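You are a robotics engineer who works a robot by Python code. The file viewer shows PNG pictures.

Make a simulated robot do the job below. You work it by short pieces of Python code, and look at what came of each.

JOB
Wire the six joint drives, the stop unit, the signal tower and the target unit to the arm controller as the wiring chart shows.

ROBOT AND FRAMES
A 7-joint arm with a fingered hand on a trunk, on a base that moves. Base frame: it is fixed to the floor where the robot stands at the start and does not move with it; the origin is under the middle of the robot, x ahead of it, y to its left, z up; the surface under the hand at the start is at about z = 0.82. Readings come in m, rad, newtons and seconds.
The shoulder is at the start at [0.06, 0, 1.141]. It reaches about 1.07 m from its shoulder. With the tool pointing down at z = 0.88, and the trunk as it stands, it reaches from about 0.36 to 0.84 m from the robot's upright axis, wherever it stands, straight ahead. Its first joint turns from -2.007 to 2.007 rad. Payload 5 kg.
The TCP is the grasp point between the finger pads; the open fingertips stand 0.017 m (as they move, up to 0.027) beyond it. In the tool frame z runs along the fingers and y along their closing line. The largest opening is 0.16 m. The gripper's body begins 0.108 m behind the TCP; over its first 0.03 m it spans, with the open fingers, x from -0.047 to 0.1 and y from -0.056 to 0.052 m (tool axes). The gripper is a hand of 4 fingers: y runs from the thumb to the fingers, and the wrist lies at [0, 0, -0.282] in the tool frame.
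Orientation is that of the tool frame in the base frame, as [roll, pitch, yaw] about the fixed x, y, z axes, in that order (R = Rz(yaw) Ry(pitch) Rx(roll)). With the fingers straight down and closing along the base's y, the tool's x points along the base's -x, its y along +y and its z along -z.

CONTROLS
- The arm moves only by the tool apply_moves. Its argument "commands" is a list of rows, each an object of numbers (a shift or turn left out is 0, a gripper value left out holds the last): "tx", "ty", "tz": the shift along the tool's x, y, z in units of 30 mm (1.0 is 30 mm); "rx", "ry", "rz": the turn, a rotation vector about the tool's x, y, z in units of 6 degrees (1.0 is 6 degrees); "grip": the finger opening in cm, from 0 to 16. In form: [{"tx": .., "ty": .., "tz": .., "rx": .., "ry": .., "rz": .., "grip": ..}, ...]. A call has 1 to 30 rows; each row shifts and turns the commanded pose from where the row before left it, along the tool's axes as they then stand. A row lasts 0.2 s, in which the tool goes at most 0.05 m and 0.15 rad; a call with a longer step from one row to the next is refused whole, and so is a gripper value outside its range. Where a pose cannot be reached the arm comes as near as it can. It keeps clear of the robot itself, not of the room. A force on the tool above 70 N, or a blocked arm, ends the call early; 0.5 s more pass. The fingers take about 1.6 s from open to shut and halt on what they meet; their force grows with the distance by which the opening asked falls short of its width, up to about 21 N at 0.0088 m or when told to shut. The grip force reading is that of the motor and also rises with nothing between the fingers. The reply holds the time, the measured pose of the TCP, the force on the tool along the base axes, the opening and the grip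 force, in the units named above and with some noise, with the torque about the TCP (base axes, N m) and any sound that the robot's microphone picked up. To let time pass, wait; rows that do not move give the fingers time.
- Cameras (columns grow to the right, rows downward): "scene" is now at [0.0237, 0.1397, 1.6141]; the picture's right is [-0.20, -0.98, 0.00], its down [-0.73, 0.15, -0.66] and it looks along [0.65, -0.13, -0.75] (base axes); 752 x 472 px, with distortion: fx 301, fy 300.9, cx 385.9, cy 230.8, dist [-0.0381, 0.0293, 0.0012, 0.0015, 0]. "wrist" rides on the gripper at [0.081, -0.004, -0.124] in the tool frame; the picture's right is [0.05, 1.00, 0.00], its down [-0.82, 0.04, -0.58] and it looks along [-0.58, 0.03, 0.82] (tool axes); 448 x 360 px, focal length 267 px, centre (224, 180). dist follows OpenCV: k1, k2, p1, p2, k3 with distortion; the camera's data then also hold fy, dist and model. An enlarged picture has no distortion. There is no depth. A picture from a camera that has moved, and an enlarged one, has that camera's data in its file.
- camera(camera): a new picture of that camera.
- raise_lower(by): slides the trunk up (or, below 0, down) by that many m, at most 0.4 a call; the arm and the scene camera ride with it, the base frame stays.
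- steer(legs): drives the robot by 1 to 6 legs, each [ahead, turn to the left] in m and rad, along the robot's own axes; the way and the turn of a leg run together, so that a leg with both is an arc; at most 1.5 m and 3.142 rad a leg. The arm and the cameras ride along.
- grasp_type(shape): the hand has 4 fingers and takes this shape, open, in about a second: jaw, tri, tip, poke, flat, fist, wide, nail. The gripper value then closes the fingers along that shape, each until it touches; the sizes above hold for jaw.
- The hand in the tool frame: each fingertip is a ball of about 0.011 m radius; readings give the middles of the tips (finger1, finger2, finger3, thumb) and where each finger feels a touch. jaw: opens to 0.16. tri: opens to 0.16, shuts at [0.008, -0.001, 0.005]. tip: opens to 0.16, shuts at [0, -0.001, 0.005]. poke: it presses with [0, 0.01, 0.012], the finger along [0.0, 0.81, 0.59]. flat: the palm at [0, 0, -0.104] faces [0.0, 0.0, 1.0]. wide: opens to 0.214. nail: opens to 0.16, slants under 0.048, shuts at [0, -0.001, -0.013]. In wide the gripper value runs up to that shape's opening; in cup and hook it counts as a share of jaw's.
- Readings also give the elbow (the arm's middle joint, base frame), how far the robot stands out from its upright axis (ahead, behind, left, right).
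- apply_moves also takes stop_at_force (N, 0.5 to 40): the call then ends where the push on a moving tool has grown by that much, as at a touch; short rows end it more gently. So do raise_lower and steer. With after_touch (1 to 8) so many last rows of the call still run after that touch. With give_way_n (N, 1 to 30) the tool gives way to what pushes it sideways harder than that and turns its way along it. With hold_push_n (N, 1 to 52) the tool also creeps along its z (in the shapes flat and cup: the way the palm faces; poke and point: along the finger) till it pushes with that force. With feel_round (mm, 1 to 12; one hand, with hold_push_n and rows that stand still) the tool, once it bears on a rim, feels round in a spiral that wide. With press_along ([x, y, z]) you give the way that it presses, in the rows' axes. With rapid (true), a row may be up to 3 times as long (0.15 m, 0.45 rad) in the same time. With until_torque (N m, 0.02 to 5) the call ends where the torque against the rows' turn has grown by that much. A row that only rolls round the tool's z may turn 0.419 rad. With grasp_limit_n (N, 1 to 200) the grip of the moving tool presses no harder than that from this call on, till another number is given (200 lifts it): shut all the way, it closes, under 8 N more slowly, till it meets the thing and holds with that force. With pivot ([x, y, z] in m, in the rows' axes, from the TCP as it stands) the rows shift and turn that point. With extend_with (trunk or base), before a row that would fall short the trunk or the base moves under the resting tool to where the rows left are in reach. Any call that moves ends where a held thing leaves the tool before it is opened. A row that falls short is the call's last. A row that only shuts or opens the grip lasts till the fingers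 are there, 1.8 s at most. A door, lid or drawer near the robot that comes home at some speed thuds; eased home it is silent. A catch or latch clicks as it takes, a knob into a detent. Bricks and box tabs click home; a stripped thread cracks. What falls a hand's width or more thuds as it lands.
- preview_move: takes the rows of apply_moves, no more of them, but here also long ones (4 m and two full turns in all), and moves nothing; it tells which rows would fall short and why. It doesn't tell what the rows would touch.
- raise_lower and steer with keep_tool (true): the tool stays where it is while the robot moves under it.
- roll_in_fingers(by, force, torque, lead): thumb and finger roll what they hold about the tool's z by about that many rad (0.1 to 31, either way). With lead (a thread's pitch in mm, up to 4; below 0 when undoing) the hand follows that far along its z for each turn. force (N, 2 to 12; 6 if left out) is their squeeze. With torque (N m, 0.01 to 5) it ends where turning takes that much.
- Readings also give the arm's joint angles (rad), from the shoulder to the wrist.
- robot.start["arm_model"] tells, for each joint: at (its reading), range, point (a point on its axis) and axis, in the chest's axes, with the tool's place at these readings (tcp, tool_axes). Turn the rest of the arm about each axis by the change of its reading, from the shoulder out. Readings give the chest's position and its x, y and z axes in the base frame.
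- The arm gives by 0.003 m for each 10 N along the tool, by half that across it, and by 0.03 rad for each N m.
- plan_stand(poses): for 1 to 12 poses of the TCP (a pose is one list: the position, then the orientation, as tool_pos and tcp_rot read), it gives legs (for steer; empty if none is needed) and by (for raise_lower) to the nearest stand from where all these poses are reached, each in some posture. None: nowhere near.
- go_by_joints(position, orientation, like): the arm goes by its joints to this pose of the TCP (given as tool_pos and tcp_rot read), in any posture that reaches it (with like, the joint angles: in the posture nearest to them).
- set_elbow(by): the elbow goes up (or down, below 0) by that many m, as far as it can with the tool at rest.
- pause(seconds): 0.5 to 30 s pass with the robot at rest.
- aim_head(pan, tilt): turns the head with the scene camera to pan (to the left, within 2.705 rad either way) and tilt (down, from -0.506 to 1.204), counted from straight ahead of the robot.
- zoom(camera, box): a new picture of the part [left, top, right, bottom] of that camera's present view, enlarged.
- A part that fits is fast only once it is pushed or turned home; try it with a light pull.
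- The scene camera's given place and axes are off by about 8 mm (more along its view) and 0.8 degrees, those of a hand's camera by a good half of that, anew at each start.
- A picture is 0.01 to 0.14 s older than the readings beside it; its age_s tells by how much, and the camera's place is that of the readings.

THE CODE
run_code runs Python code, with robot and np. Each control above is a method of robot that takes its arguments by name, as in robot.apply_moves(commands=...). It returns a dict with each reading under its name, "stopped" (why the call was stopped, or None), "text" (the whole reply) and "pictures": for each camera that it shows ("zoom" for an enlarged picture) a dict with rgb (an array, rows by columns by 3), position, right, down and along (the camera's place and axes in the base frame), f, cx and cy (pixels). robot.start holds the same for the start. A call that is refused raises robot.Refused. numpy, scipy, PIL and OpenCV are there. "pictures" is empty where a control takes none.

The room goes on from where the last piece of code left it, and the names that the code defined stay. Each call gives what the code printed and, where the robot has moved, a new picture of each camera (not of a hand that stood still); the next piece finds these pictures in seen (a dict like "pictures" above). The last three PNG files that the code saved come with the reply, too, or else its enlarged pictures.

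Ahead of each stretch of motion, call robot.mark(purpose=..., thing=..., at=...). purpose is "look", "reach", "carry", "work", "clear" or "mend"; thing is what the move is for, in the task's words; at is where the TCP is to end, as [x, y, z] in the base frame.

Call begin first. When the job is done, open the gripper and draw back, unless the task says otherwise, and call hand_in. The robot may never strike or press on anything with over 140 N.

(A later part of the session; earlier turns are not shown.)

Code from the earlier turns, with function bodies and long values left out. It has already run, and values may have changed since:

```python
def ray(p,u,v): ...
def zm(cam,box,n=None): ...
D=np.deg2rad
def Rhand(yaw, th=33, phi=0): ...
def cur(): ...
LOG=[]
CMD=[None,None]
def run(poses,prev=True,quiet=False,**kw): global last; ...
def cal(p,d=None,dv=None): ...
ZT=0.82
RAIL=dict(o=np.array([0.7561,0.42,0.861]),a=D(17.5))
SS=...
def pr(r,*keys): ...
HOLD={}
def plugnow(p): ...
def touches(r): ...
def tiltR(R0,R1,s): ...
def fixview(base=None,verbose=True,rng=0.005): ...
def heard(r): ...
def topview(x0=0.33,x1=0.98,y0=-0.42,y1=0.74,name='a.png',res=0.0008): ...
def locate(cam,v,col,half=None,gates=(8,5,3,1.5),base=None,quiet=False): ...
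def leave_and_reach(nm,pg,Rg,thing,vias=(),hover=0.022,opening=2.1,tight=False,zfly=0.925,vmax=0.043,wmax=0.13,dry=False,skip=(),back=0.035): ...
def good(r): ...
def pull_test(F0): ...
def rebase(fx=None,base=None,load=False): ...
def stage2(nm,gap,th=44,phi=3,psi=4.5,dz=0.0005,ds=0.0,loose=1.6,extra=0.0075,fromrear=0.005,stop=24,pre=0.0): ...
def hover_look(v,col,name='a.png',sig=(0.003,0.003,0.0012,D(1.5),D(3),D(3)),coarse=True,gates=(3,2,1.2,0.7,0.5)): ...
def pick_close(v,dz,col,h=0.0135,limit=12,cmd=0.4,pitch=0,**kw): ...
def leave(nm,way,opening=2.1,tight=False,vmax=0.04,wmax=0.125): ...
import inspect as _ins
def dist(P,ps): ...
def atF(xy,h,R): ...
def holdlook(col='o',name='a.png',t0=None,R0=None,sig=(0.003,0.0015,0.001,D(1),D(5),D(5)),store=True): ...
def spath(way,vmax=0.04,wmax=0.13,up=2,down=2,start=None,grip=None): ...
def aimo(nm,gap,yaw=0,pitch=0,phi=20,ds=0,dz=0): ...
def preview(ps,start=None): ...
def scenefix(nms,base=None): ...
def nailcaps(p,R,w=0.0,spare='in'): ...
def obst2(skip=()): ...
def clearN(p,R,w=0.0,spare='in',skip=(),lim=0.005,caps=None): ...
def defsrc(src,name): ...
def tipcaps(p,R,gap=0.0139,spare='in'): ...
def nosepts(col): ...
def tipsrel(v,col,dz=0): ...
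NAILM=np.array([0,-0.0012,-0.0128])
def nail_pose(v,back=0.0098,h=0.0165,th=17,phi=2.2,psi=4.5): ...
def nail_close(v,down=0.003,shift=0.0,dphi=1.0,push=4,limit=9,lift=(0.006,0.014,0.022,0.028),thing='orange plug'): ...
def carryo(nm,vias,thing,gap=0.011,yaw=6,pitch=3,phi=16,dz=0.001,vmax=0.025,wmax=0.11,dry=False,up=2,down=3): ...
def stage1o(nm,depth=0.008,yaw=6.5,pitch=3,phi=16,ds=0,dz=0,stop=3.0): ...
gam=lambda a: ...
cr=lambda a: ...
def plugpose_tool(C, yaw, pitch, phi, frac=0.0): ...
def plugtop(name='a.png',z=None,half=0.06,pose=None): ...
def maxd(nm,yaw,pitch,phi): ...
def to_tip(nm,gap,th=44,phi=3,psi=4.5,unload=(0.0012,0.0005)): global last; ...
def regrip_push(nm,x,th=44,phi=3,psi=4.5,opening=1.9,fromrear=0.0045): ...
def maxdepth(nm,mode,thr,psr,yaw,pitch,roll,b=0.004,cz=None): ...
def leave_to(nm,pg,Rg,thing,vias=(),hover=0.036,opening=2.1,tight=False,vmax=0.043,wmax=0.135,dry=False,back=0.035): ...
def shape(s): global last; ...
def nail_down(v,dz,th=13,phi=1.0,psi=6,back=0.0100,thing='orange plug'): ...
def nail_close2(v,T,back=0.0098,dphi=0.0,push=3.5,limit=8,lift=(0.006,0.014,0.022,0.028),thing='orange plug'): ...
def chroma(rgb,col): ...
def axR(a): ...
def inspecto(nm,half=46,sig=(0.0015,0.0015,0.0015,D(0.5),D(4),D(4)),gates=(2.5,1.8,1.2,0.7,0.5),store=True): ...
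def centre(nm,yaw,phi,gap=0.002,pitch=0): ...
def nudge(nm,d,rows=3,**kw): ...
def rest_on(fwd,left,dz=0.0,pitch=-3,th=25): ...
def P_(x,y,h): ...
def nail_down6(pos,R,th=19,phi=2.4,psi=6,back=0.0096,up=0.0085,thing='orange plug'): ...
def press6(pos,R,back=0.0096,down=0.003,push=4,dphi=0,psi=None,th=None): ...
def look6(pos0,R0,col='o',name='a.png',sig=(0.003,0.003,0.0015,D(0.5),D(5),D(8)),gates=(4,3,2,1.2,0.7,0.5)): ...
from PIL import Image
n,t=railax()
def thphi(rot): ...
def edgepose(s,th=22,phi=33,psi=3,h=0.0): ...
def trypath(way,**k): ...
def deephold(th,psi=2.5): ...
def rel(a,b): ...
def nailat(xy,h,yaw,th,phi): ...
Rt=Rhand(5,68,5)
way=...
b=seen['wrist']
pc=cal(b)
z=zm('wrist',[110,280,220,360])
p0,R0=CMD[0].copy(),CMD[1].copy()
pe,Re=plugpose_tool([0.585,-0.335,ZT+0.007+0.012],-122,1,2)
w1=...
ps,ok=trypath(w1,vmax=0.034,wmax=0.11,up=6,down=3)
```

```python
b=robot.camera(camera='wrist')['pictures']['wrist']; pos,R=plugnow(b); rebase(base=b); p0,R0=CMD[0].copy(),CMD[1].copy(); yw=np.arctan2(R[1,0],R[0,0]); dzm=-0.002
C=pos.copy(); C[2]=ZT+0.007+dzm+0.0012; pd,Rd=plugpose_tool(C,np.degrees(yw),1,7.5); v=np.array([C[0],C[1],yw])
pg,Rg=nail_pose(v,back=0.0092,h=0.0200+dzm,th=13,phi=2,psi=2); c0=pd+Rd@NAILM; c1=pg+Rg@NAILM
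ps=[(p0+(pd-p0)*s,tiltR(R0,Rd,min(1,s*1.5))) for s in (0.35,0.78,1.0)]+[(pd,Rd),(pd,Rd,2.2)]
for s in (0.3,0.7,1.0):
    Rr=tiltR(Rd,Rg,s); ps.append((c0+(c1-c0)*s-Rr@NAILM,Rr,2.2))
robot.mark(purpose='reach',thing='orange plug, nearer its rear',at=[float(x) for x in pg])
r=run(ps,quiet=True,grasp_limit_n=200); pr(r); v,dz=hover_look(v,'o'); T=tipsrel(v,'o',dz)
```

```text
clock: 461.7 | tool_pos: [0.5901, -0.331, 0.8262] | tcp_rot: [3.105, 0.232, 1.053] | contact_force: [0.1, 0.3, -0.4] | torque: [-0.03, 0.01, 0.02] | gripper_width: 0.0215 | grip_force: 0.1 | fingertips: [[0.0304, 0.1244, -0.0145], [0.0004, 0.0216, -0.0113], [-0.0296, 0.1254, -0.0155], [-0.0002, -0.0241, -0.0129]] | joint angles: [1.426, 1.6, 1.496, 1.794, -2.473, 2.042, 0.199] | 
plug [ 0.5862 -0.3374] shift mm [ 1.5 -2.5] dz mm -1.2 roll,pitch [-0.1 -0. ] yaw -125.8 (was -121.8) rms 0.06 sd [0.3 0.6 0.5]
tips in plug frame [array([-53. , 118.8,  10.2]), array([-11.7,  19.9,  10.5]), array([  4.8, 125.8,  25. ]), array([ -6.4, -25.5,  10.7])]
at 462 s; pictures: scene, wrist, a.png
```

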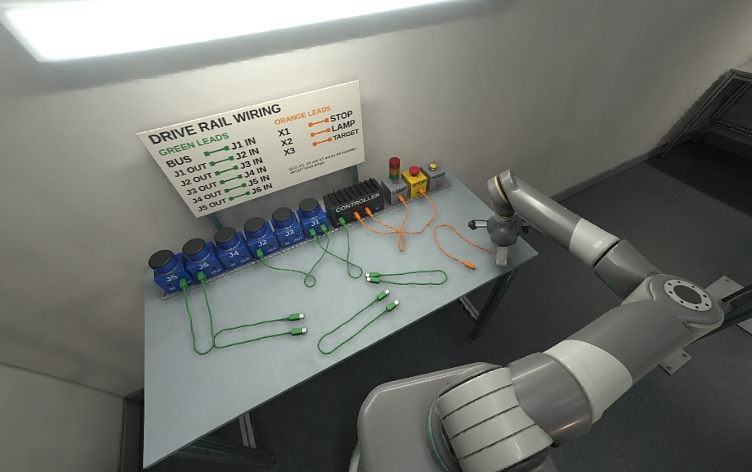

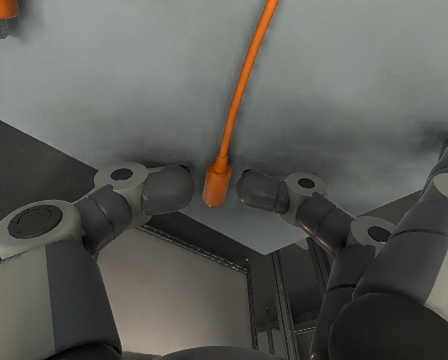

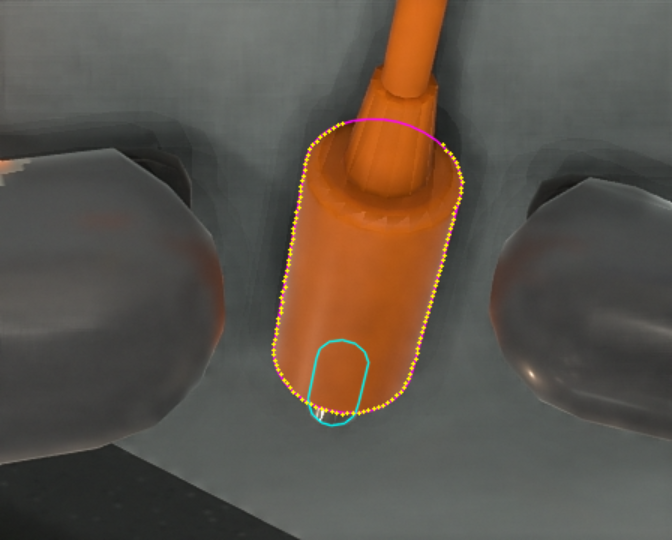

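```python
r=nail_pick(v,dz,psi=5,back=0.0094,lift=(0.006,0.013,0.018,0.020))
H0=dict(HOLD); rebase()
for th in (16,21,26,31):
    for ph in (10,14,18):
        deephold(th,10); q1=aimo('TARGET',-0.0105,3,0,ph); c1=clearN(*q1,lim=0.003); deephold(th,5); q0=aimo('TARGET',-0.002,5,0,ph); c0=clearN(*q0,lim=0.003)
        tx=preview(spath([(np.array([0.75,-0.28,0.92]),Rhand(-20,th,ph)),(q0[0]-n*0.05,q0[1]),q0,(q1[0]+n*0.006,q1[1])])); print(th,ph,tx[:14],c0,'|',c1)
HOLD.update(H0)
```

```text
[-0.1, 1.0, 3.6] [None, None, None, [0.0081, -0.0146, -0.0022]]
plug [ 0.5867 -0.3377] shift mm [ 0.5 -0.3] dz mm -1.1 roll,pitch [0.  0.4] yaw -125.8 (was -125.8) rms 0.06 sd [0.3 0.5 0.5]
tips in plug frame [array([-51.2, 122.2,   4.1]), array([-11.5,  22.7,   5.5]), array([  6.7, 128.5,  18.6]), array([ -7.2, -23. ,   7.8])]
clock: 464.9 | tool_pos: [0.5944, -0.3352, 0.8408] | tcp_rot: [2.976, 0.226, 1.031] | contact_force: [0.2, 0.3, -0.6] | torque: [-0.01, -0.03, -0.01] | gripper_width: 0.0002 | grip_force: 6.5 | fingertips: [[0.0304, 0.1244, -0.0145], [0.0001, 0.0085, -0.0114], [-0.0296, 0.1254, -0.0155], [-0.0005, -0.0125, -0.0131]] | joint angles: [1.484, 1.567, 1.496, 1.904, -2.485, 1.936, 0.323] | 
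16 10 would fall sho [('f3', 'STOP', -4.6)] | [('f3', 'unit8', 1.8), ('thumb', 'unit9', 2.6), ('f3', 'STOP', -3.1)]
16 14 would fall sho [('f3', 'STOP', -0.5)] | [('f3', 'unit8', 1.8), ('thumb', 'unit9', 2.5), ('f3', 'STOP', 0.9)]
16 18 would fall sho [] | [('f3', 'unit8', 1.7), ('thumb', 'unit9', 2.6)]
21 10 every row is i [('f3', 'STOP', -3.5)] | [('f3', 'unit8', 1.3), ('thumb', 'unit9', 2.7), ('f3', 'STOP', -1.8)]
21 14 would fall sho [('f3', 'STOP', 1.4)] | [('f3', 'unit8', 1.2), ('thumb', 'unit9', 2.7), ('f3', 'STOP', 2.6), ('f1', 'STOPtail', 2.5)]
21 18 would fall sho [] | [('f3', 'unit8', 1.2), ('thumb', 'unit9', 2.6), ('f1', 'STOPtail', 2.4)]
26 10 every row is i [('f3', 'STOP', -2.0)] | [('f3', 'unit8', 1.0), ('thumb', 'unit9', 3.0), ('f3', 'STOP', -0.5), ('f1', 'STOPtail', 2.6)]
26 14 every row is i [] | [('f3', 'unit8', 0.9), ('thumb', 'unit9', 2.9), ('f1', 'STOPtail', 0.9)]
26 18 every row is i [] | [('f3', 'unit8', 0.8), ('thumb', 'unit9', 2.9), ('f1', 'STOPtail', 0.5)]
31 10 every row is i [('f3', 'STOP', -0.2)] | [('f3', 'unit8', 0.9), ('f3', 'STOP', 1.0), ('f1', 'STOPtail', 1.9)]
31 14 every row is i [] | [('f3', 'unit8', 0.9), ('f1', 'STOPtail', -0.2)]
31 18 every row is i [('f1', 'STOPtail', 2.4)] | [('f3', 'unit8', 0.8), ('f1', 'STOPtail', -1.3)]
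at 465 s; pictures: scene, wrist, a.png
```

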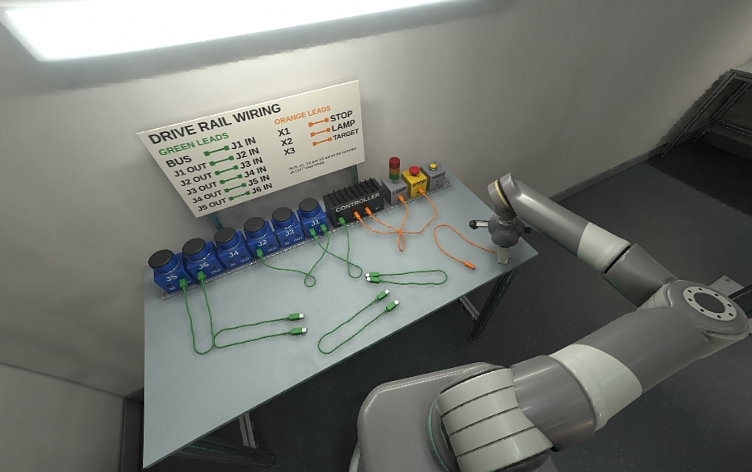

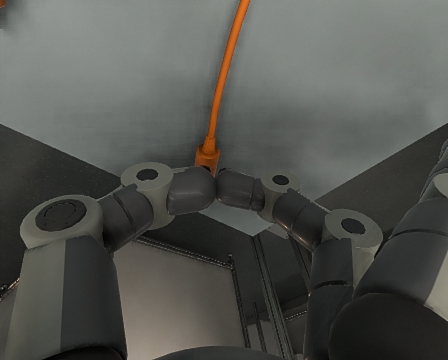

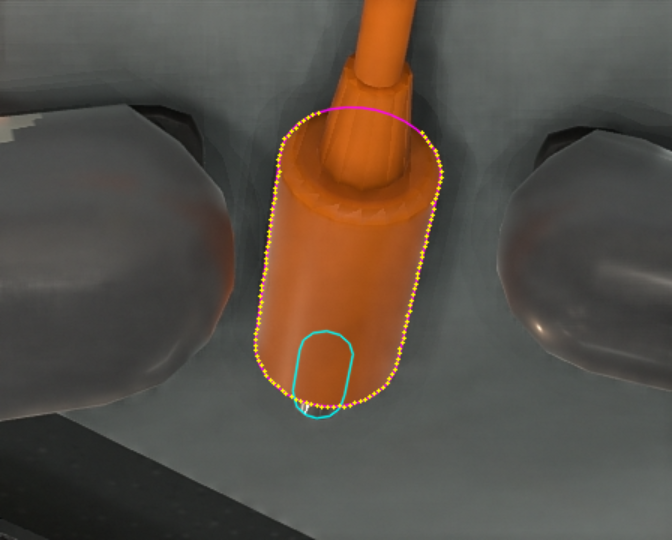

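```python
src=_ins.getsource(nail_pick).replace("ps=[(CMD[0].copy(),Rg,0.0)]","ps=[(CMD[0].copy(),Rg,0.0),(CMD[0].copy(),Rg),(CMD[0].copy(),Rg)]").replace("limit=6","limit=8")
defsrc(src,'nail_pick')
rebase(); p0,R0=CMD[0].copy(),CMD[1].copy(); pg,Rg=nail_pose(v,back=0.009,h=0.030,th=13,phi=2,psi=3)
robot.mark(purpose='mend',thing='orange plug',at=[float(x) for x in pg])
r=run([(p0+(pg-p0)*s,tiltR(R0,Rg,s),2.2) for s in (0.3,0.7,1.0)],quiet=True,grasp_limit_n=200); print(r['gripper_width']); v,dz=hover_look(v,'o'); T=tipsrel(v,'o',dz)
```

```text
0.0206
plug [ 0.5866 -0.3384] shift mm [ 0.3 -1. ] dz mm -1.2 roll,pitch [0.  0.5] yaw -126.0 (was -125.8) rms 0.07 sd [0.3 0.5 0.6]
tips in plug frame [array([-47.4, 122.5,  23.1]), array([-10.1,  21.3,  24.2]), array([ 11. , 125.9,  36.4]), array([ -7.5, -23.2,  24.7])]
at 466 s; pictures: scene, wrist, a.png
```

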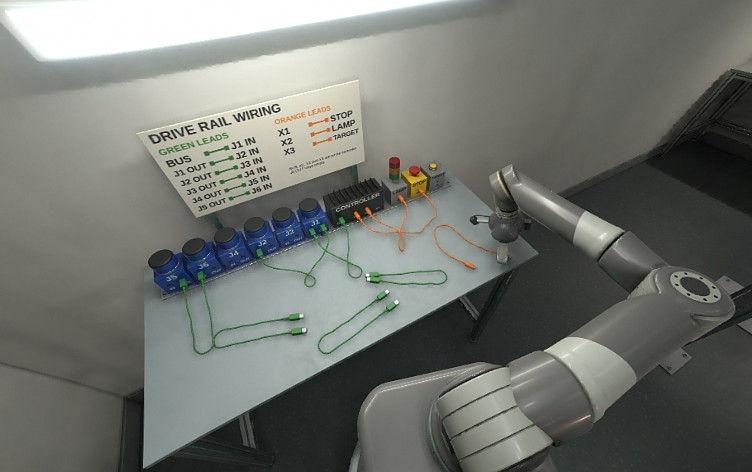

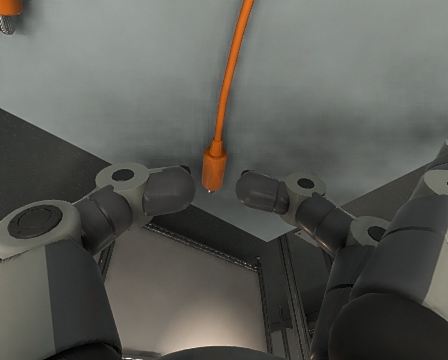

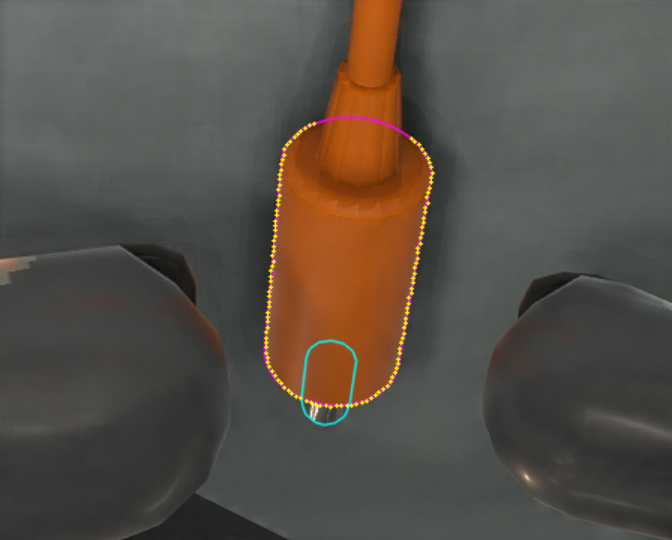

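```python
r=nail_pick(v,dz,psi=3,phi=2.2,back=0.0092,lift=(0.006,0.013,0.018,0.020))
```

```text
[-0.5, 1.0, 4.7] [None, None, None, [0.0085, -0.0154, -0.0017]]
plug [ 0.5865 -0.3373] shift mm [-0.1  1.1] dz mm -2.4 roll,pitch [0.2 0.5] yaw -125.9 (was -126.0) rms 0.06 sd [0.3 0.5 0.5]
tips in plug frame [array([-45.7, 123.9,   6.1]), array([-9.3, 22.4,  7.1]), array([ 12.7, 126.8,  19.3]), array([ -7.2, -22.1,   7.5])]
clock: 470.2 | tool_pos: [0.5944, -0.3357, 0.8393] | tcp_rot: [2.964, 0.222, 0.994] | contact_force: [-0.7, -0.4, -0.1] | torque: [-0.01, 0.02, -0.02] | gripper_width: 0.009 | grip_force: 8.5 | fingertips: [[0.0298, 0.106, -0.0001], [-0.0002, 0.0137, -0.0132], [-0.0297, 0.1017, 0.0009], [-0.0001, -0.0168, -0.0149]] | touch: [-, [0.0014, 0.0049, -0.0102], -, [-0.0006, -0.0079, -0.0106]] | joint angles: [1.485, 1.553, 1.484, 1.909, -2.471, 1.915, 0.375] | 
fit6 shift [-0.7  0.1  1.1] [ 0.  -0.2 -0.4] sd [1.2 0.1 1.1] [1.  1.5 0.3] rms 0.06
plug in tool mm [-6.7 -1.7 -5.2] axis [-0.974 -0.048  0.22 ] tips in plug frame [array([-8.9, 14.7,  6.9]), array([ -7.9, -15.8,   7.4])]
at 470 s; pictures: scene, wrist, a.png, b.png
```

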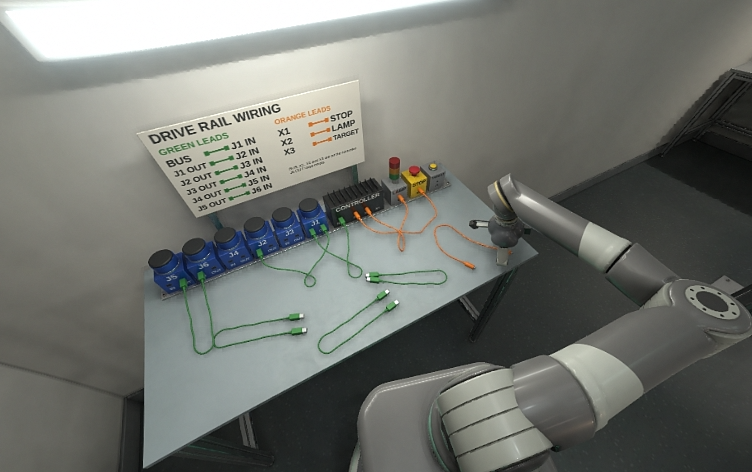

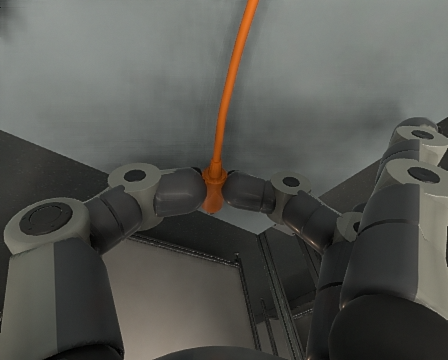

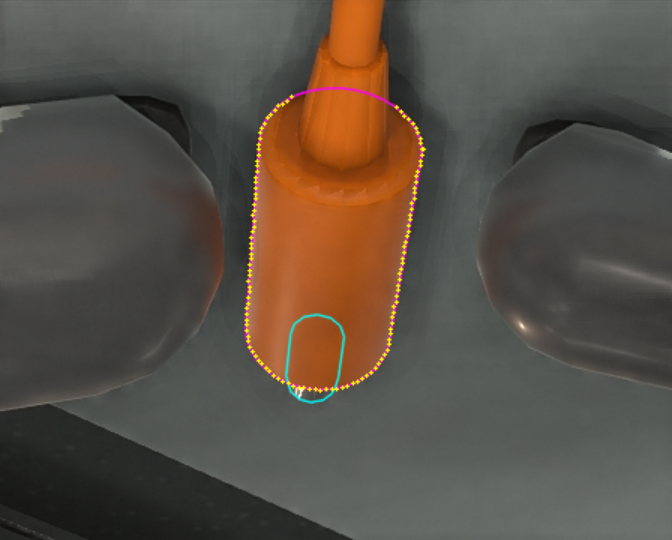

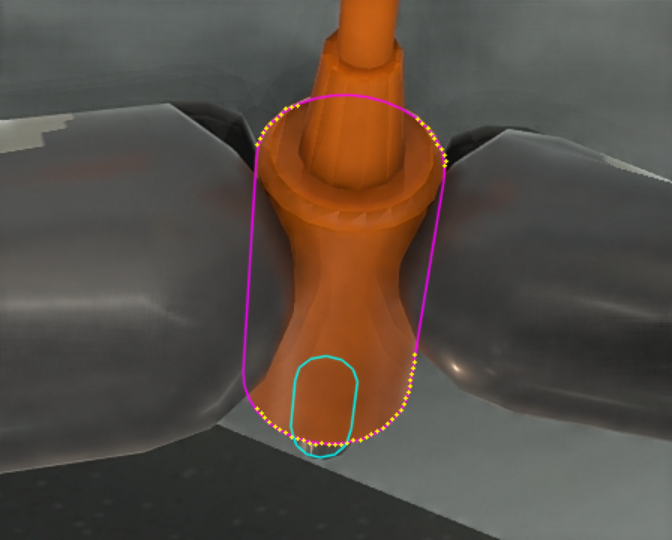

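```python
rebase(); p0,R0=CMD[0].copy(),CMD[1].copy()
E1=RAIL['o']+n*(-0.4215)+t*0.705; E1[2]=ZT-0.002; p1,R1,u,y=edge_aim(E1,0.006,th=28,phi=37)
ps,ok=trypath([(p0*0.45+p1*0.55+[0,0,0.014],tiltR(R0,R1,0.55)),(p1+[0.002,0.001,0.010],tiltR(R0,R1,0.93)),(p1,R1)],vmax=0.018,wmax=0.125,up=1,down=2)
tx=preview(ps+[(p1-u*0.018,R1)]); print(tx[:100])
if ok and tx.startswith('every'):
    robot.mark(purpose='carry',thing='orange plug to the bench edge, for a deeper pinch',at=[float(x) for x in p1])
    r=run(ps,quiet=True,prev=False); pr(r); holdlook('o',name='b.png'); oy=edge_see(E1,y,u)
```

```text
9 every row is in reach
every row is in reach
fingertips at the last pose, as now bent (base frame): [[0.64, -0.315, 0.865],
clock: 472.5 | tool_pos: [0.548, -0.3709, 0.8259] | tcp_rot: [2.432, 0.382, 1.56] | contact_force: [-0.2, 1.2, 0.2] | torque: [-0.02, -0.04, 0.0] | gripper_width: 0.0083 | grip_force: 3.9 | fingertips: [[0.0298, 0.1069, -0.0011], [0.0002, 0.0141, -0.0119], [-0.0303, 0.0973, 0.0036], [-0.0001, -0.0168, -0.0149]] | touch: [-, [0.0012, 0.005, -0.0098], -, [-0.0006, -0.0072, -0.0108]] | joint angles: [1.96, 1.332, 1.117, 2.318, -2.815, 0.771, 0.628] | 
fit6 shift [-0.3  0.  -0. ] [-0.   0.4 -0.9] sd [0.9 0.1 0.8] [1.  1.2 0.3] rms 0.04
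plug in tool mm [-6.5 -1.6 -5.3] axis [-0.972 -0.065  0.225] tips in plug frame [array([-9. , 15. ,  5.5]), array([ -7.4, -16. ,   7.3])]
numpy/_core/fromnumeric.py:3860: RuntimeWarning: Mean of empty slice.
  return _methods._mean(a, axis=axis, dtype=dtype,
numpy/_core/_methods.py:144: RuntimeWarning: invalid value encountered in scalar divide
  ret = ret.dtype.type(ret / rcount)
Traceback (most recent call last):
  File "code228", line 7, in <module>
    r=run(ps,quiet=True,prev=False); pr(r); holdlook('o',name='b.png'); oy=edge_see(E1,y,u)
                                                                           ~~~~~~~~^^^^^^^^
ValueError: Initial guess is outside of provided bounds
at 473 s; pictures: scene, wrist, b.png
```

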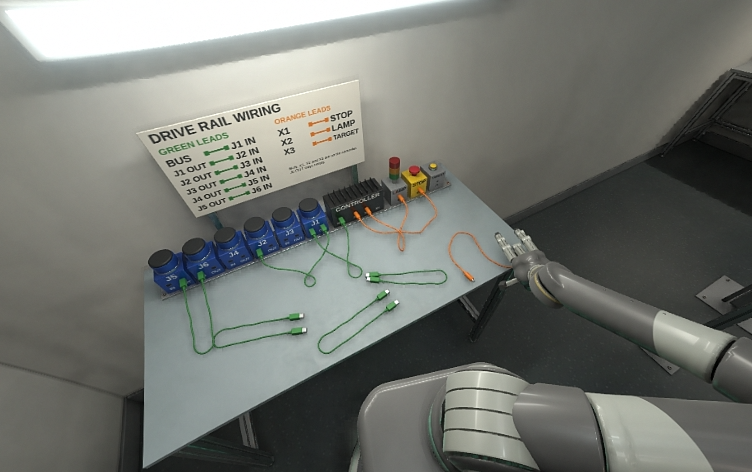

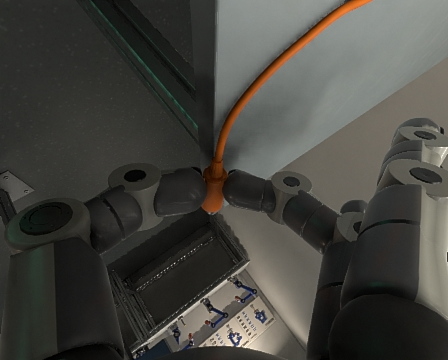

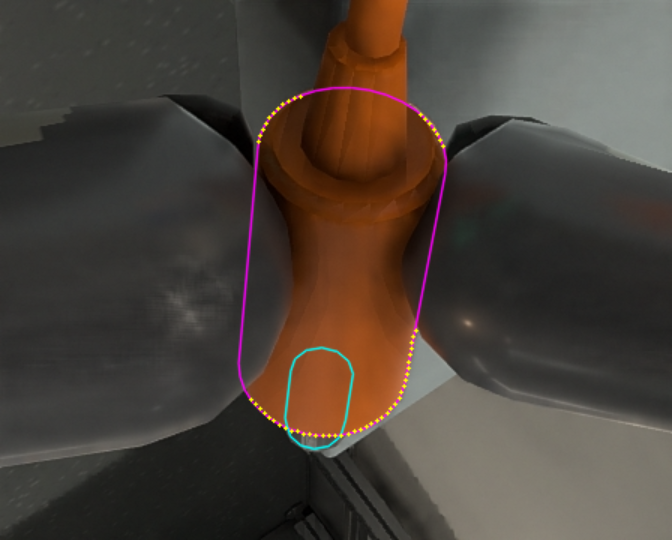

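```python
defsrc(_ins.getsource(edge_see).replace("np.median(Y[X>0])","np.median(Y)"),'edge_see'); oy=edge_see(E1,y,u)
```

```text
edge is -1.3 mm to the finger side, slope 0.3 deg, inliers 0 ahead 296 behind
at 473 s; pictures: a.png
```

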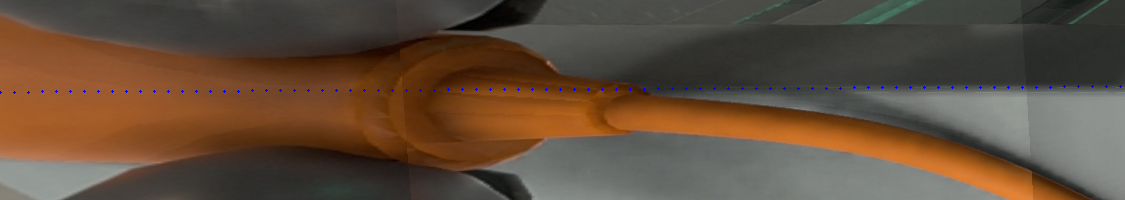

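```python
p0,R0=CMD[0].copy(),CMD[1].copy(); o=y*(oy+0.0005); rS=cur()[0]
robot.mark(purpose='work',thing='orange plug: deeper pinch against the bench edge',at=[float(x) for x in p0-u*0.015])
r=run([(p0-u*a+o*min(1,a/0.005)+t*f,R0) for a,f in ((0.003,0),(0.0055,0),(0.0075,0.0004),(0.009,0.001))],quiet=True,prev=False,grasp_limit_n=5); F=np.array(r['contact_force']); print('F',F@u,F@y,F@t,'went',(cur()[0]-rS)@u,r['gripper_width'],r['grip_force'])
if F@u>1.2:
    r=run([(p0-u*a+o+t*f,R0) for a,f in ((0.0105,0.002),(0.012,0.0028),(0.0135,0.0032),(0.015,0.0032),(0.0165,0.0032),(0.0165,0.0032))],quiet=True,prev=False,grasp_limit_n=1.5,stop_at_force=12); F=np.array(r['contact_force']); print('F',F@u,F@y,F@t,'went',(cur()[0]-rS)@u,r['gripper_width'],r['grip_force'],touches(r))
holdlook('o',name='b.png',t0=np.array([-0.0075,-0.002,-0.006]),R0=axR([-0.9,-0.05,0.42]),sig=(0.002,0.0015,0.003,D(1),D(6),D(5)))
```

```text
F 5.663450414981069 1.623368230469067 2.0639779517607457 went -0.005646414082736124 0.0091 4.9
F 6.548998000795136 2.940667104099779 -0.6025795951131516 went -0.01368202460491011 0.0106 1.6 [None, [0.0046, 0.0077, -0.0063], None, [0.0046, -0.0085, -0.0072]]
fit6 shift [-0.6  1.8  4.4] [ 0.1  0.8 -1.6] sd [1.1 0.1 0.6] [1.  1.  0.5] rms 0.07
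plug in tool mm [ -8.9  -0.1 -10.2] axis [-0.898 -0.078  0.434] tips in plug frame [array([-10.4,  15.1,  -2.5]), array([ -7.8, -19.2,  -0.1])]
at 476 s; pictures: scene, wrist, b.png
```

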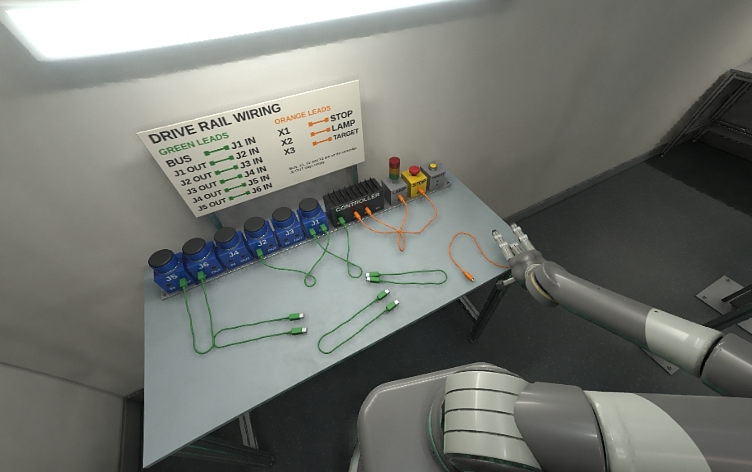

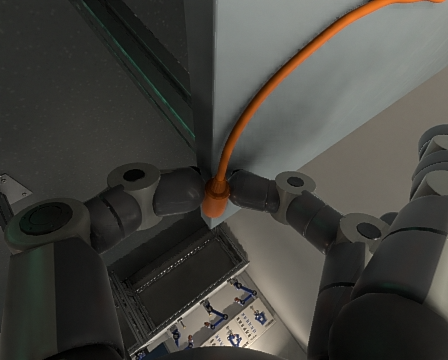

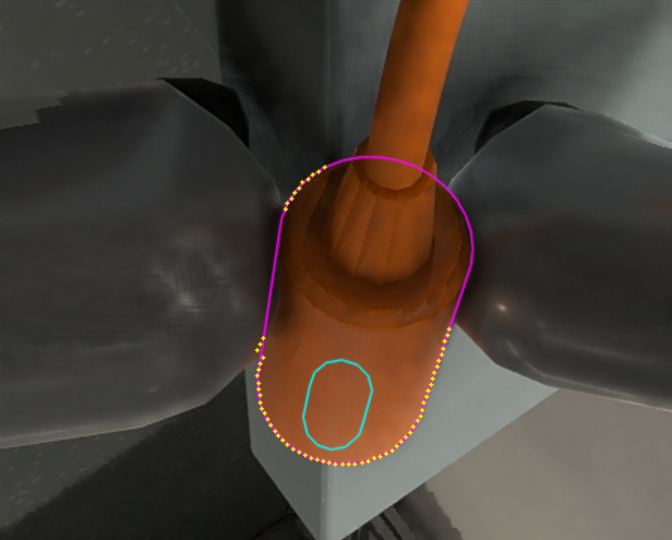

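```python
p0,R0=CMD[0].copy(),CMD[1].copy(); p1=p0+u*0.0022
r=run([(p1,R0),(p1,R0,0.0),(p1,R0)],quiet=True,prev=False,grasp_limit_n=200); pr(r)
holdlook('o',name='b.png',t0=np.array([-0.0087,-0.0015,-0.0098]),R0=axR([-0.898,-0.06,0.434]),sig=(0.001,0.0015,0.001,D(1),D(3),D(4)))
print([(y_,ph,maxd('TARGET',y_,0,ph)) for y_ in (4,5,6,7) for ph in (15,17)])
rebase(); p0,R0=CMD[0].copy(),CMD[1].copy(); Rm_=Rhand(-62,24,16)
VI=[(p0+u*0.015+[0,0,0.008],tiltR(R0,Rm_,0.12)),((0.59,-0.35,0.885),Rm_),((0.70,-0.31,0.93),Rhand(-25,25,16)),((0.83,-0.255,0.90),Rhand(15,26,16))]
carryo('TARGET',VI,'orange plug',gap=0.009,yaw=6,pitch=0,phi=16,dz=0.001,vmax=0.03,wmax=0.125,dry=True)
```

```text
clock: 476.6 | tool_pos: [0.5562, -0.3712, 0.8162] | tcp_rot: [2.433, 0.383, 1.56] | contact_force: [-1.5, 0.1, 4.0] | mean force: [-0.91, 0.03, 3.88] | torque: [0.02, -0.02, -0.05] | gripper_width: 0.009 | grip_force: 21.4 | fingertips: [[0.0302, 0.1015, 0.0012], [0.0004, 0.0138, -0.0111], [-0.0299, 0.1012, 0.0016], [0.0005, -0.0174, -0.0147]] | touch: [-, [0.0012, 0.0074, -0.0117], -, [0.0018, -0.0069, -0.0118]] | joint angles: [1.934, 1.36, 1.103, 2.292, -2.836, 0.782, 0.627] | 
fit6 shift [0.5 1.1 0.7] [-0.1 -1.9 -0.9] sd [1.  0.2 0.6] [1.  1.2 0.8] rms 0.09
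plug in tool mm [ -9.5  -0.4 -10.1] axis [-0.911 -0.076  0.404] tips in plug frame [array([-10.5,  13.4,  -3.1]), array([ -9.7, -17.8,   0. ])]
[(4, 15, '2.5f3t8'), (4, 17, '2.5f3t8'), (5, 15, '4.0f3t8'), (5, 17, '4.0f3t8'), (6, 15, '5.5f3t8'), (6, 17, '5.5f3t8'), (7, 15, '7.5f3t8'), (7, 17, '7.0f3t8')]
21 rows; near {('thumb', 'bench'): (-22.8, 0), ('f3', 'STOP'): (4.1, 20)} | at depth 7.5: [('f3', 'unit8', -1.7), ('f3', 'STOP', 3.1), ('f1', 'STOPtail', -0.7)]
would fall short: row 22 (row 22: the arm is stretched; short by 0.007 m and 0.0 rad; no clear posture reaches the last pose from here; it does with the base 0.1 m ahead and 0.0 to the left; it does with the tool turned by [-0.07, -0.227, -0.122] rad about the base axes; with extend_with the robot looks for a place from which the rows are in reach)
fingertips at the last pose, as now bent (base frame): [[0.862, -0.136, 0.866], [0.924, -0.206, 0.868], [0.913, -0.117, 0.89], [0.937, -0.234, 0.862]]
Traceback (most recent call last):
  File "code231", line 7, in <module>
    carryo('TARGET',VI,'orange plug',gap=0.009,yaw=6,pitch=0,phi=16,dz=0.001,vmax=0.03,wmax=0.125,dry=True)
    ~~~~~~^^^^^^^^^^^^^^^^^^^^^^^^^^^^^^^^^^^^^^^^^^^^^^^^^^^^^^^^^^^^^^^^^^^^^^^^^^^^^^^^^^^^^^^^^^^^^^^^^
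  File "code114", line 11, in carryo
    if not tx.startswith('every row'): print(tx); raise RuntimeError('reach')
                                                  ^^^^^^^^^^^^^^^^^^^^^^^^^^^
RuntimeError: reach
at 477 s; pictures: scene, wrist, b.png
```

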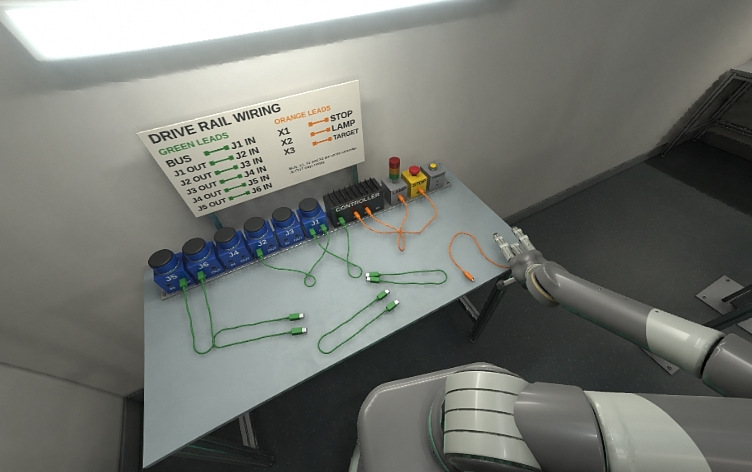

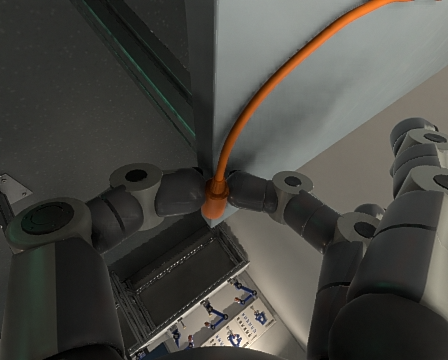

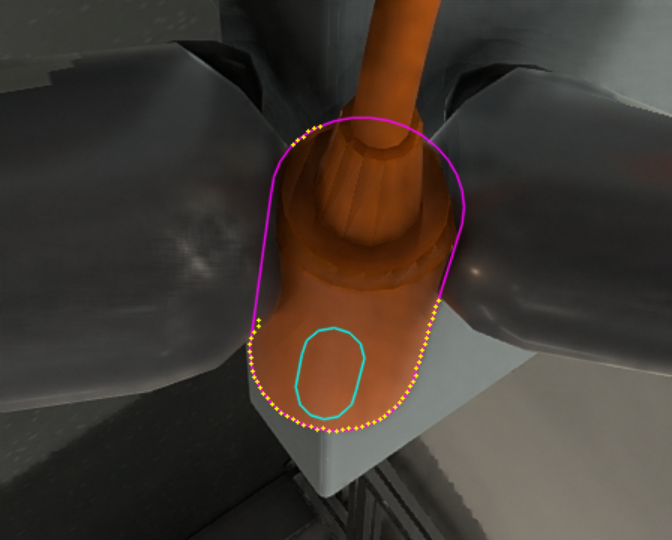

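```python
way=[(p0+u*0.015+[0,0,0.008],tiltR(R0,Rm_,0.12)),(np.array([0.59,-0.35,0.885]),Rm_),(np.array([0.68,-0.31,0.925]),Rhand(-25,25,16))]
ps,ok=trypath(way,vmax=0.03,wmax=0.125,up=1,down=2)
if ok:
    robot.mark(purpose='carry',thing='orange plug to TARGET',at=[0.915,-0.222,0.855])
    r=run(ps,quiet=True,prev=False)
    last=robot.steer(legs=[[0.035,0.0]]); LOG.append(last); print(last['text'])
    holdlook('o',name='b.png',t0=np.array([-0.0092,-0.001,-0.0098]))
```

```text
12 every row is in reach
clock: 480.4
tool_pos: [0.7145, -0.3094, 0.9224]
tcp_rot: [2.862, 0.435, 2.709]
contact_force: [0.7, -0.3, 0.1]
torque: [0.02, -0.01, -0.01]
gripper_width: 0.0082
grip_force: 9.9
shape: nail
fingertips: [[0.0299, 0.0949, 0.0049], [0.0004, 0.0138, -0.0111], [-0.0297, 0.0943, 0.0049], [0.0002, -0.0176, -0.0142]]
touch: [-, [-0.0002, 0.0063, -0.0131], -, [-0.0013, -0.0082, -0.0147]]
joint angles: [1.553, 1.044, 1.218, 1.876, -1.269, 0.709, -1.285]
elbow: [0.2202, -0.3394, 1.3243]
trunk travel left (down, up): [-0.75, 0.24]
robot x, y, heading: [0.1153, 0.0024, -0.004]
stands out: [0.673, 0.302, 0.345, 0.427]
chest position: [0.1134, 0.0006, 1.1416]
chest axes: [[1.0, 0.0001, 0.0011], [-0.0001, 1.0, 0.0001], [-0.0011, -0.0001, 1.0]]
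head pan, tilt: [-0.201, 0.846]
fit6 shift [1.2 2.3 0.3] [-0.   0.8  0.8] sd [1.3 0.2 0.8] [1.  1.4 0.9] rms 0.03
plug in tool mm [-10.6   1.2  -9.5] axis [-0.907 -0.062  0.417] tips in plug frame [array([-11.4,  12. ,  -3.1]), array([-10.6, -19.5,  -0.3])]
at 481 s; pictures: scene, wrist, b.png
```

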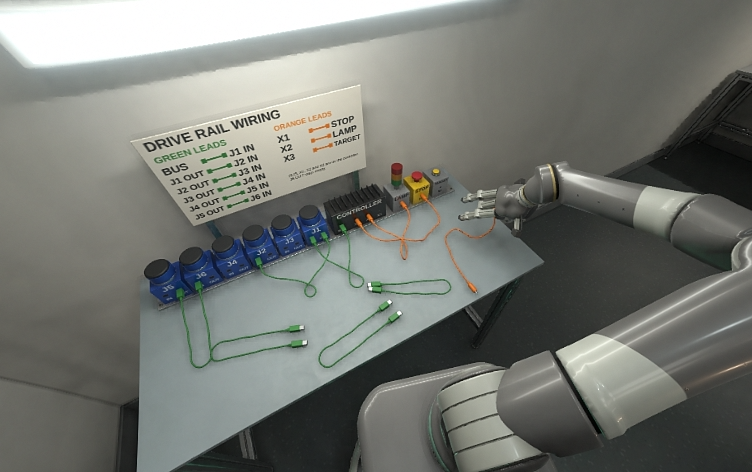

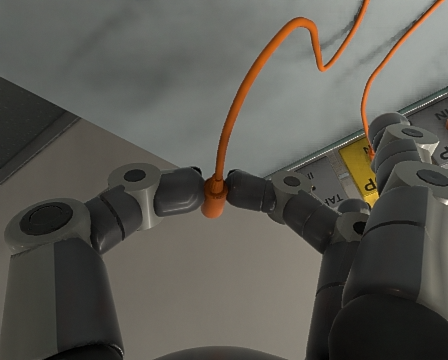

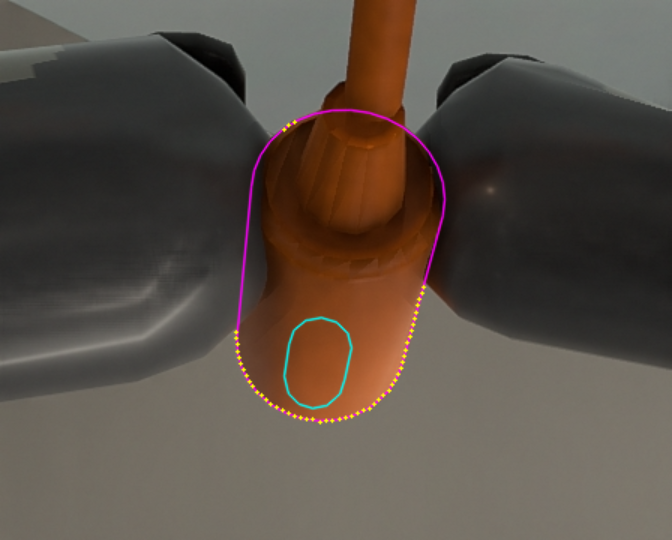

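```python
holdlook('o',name='b.png',t0=np.array([-0.0092,-0.001,-0.0098]))
fx,base,k=fixview()
base=robot.camera(camera='scene')['pictures']['scene']
for nm_,g in (('G4a',[0.527,0.083,D(-63)]),('G4b',[0.488,0.063,D(-63)])):
    v_,im,_=locate('scene',g,'g',base=base)
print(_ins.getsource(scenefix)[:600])
```

```text
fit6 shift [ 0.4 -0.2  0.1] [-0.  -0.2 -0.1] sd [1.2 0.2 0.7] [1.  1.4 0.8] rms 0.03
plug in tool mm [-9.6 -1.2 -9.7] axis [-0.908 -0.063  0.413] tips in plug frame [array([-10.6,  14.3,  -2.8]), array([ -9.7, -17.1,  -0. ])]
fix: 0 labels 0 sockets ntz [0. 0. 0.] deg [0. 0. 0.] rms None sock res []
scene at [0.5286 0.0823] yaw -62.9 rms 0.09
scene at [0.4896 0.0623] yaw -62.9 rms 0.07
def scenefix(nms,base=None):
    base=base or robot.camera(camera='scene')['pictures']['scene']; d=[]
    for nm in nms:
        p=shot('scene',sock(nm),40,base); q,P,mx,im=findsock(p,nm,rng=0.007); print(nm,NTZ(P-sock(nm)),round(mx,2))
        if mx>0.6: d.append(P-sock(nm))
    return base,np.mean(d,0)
at 481 s; pictures: b.png
```

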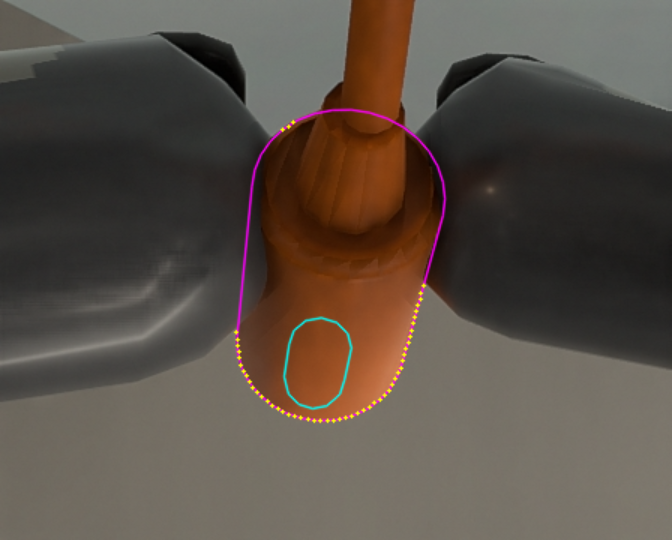

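```python
r=carryo('TARGET',[((0.83,-0.262,0.90),Rhand(15,25,16))],'orange plug',gap=0.009,yaw=6,pitch=0,phi=16.5,dz=0.0005,vmax=0.03,wmax=0.125)
_=inspecto('TARGET')
```

```text
12 rows; near {('f3', 'STOP'): (5.0, 11)} | at depth 7.5: [('f3', 'unit8', -2.8), ('f3', 'STOP', 4.5), ('f1', 'STOPtail', -1.5)]
clock: 483.4 | tool_pos: [0.9074, -0.2235, 0.8547] | tcp_rot: [2.857, 0.425, -2.795] | contact_force: [-0.3, -0.2, 0.1] | torque: [0.02, 0.0, -0.01] | gripper_width: 0.0077 | grip_force: 9.6 | fingertips: [[0.0299, 0.0949, 0.0049], [0.0004, 0.0138, -0.0111], [-0.029, 0.0946, 0.0046], [0.0003, -0.0166, -0.0138]] | touch: [-, [0.0, 0.0063, -0.0131], -, [-0.001, -0.008, -0.015]] | joint angles: [0.901, 1.463, 1.213, 0.901, -1.157, 1.328, -2.56] | 
fix: 7 labels 0 sockets ntz [ 2.11 -5.28  0.37] deg [ 0.01 -0.01  0.04] rms [0.06 0.03] sock res []
fit6 shift [-0.   0.   0.1] [0.  0.2 0.6] sd [1.1 0.2 0.6] [0.5 1.4 0.8] rms 0.04
ypr [ 6.3  0.  14.7] tip-sock n,t,z [-9.53 -3.65  0.92]
tips in plug frame [array([-10.4,  14.4,  -2.9]), array([ -9.8, -16. ,  -0.5])] f3 to face -24.35
hold [-9.6 -1.2 -9.8] [-0.908 -0.053  0.416]
at 483 s; pictures: scene, wrist, a.png
```

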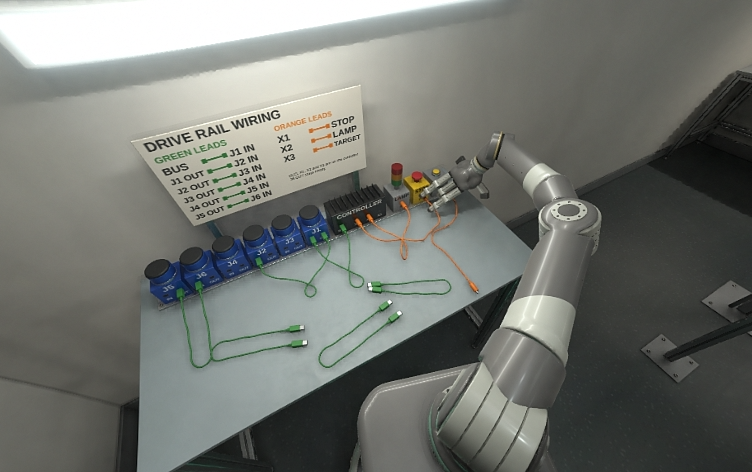

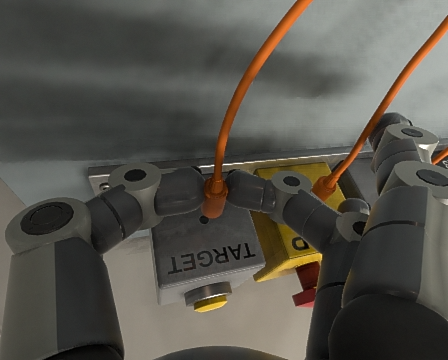

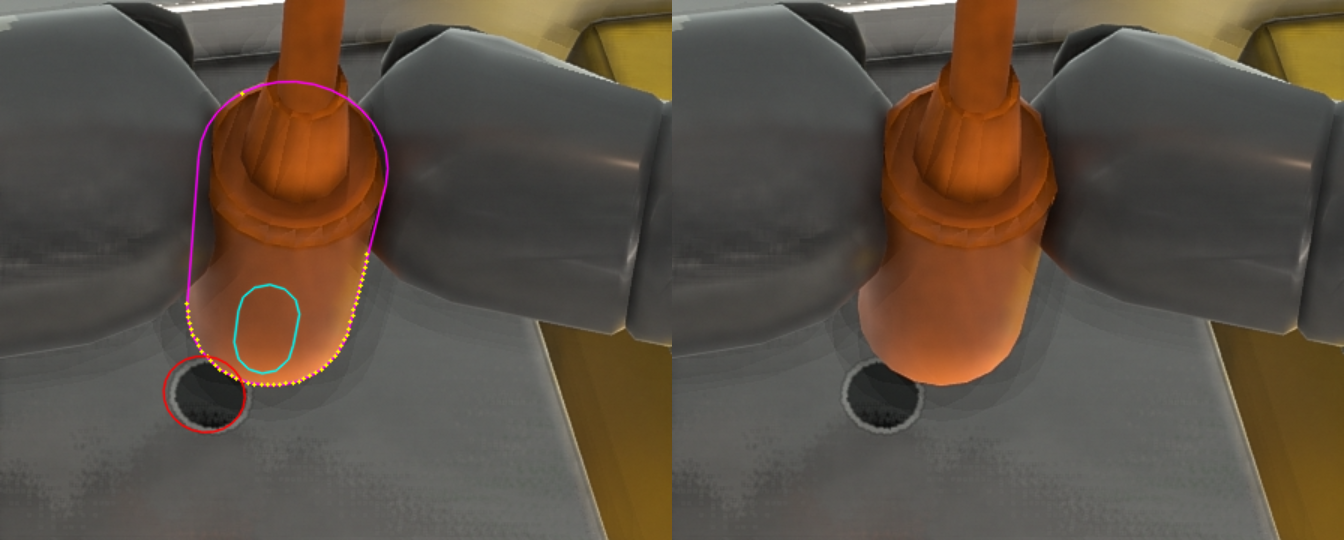

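```python
SS['TARGET']-=0.0004; _=centre('TARGET',6,17.5,gap=0.0012)
```

```text
[-0.6, 1.0, 0.2] 9.3 [-0.029, 0.0946, 0.0046]
fix: 8 labels 0 sockets ntz [ 1.79 -5.11  0.87] deg [ 0.02 -0.02  0.02] rms [0.03 0.03] sock res []
fit6 shift [ 0.1 -0.   0.1] [ 0.   0.6 -0. ] sd [1.1 0.2 0.8] [0.5 3.1 0.9] rms 0.03
ypr [ 6.6 -0.4 15.9] tip-sock n,t,z [-0.72  0.06 -0.19]
tips in plug frame [array([-10.4,  14.5,  -3.1]), array([ -9.9, -16. ,  -0.7])] f3 to face -15.93
hold [-9.7 -1.2 -9.9] [-0.903 -0.054  0.425]
at 484 s; pictures: scene, wrist, a.png
```

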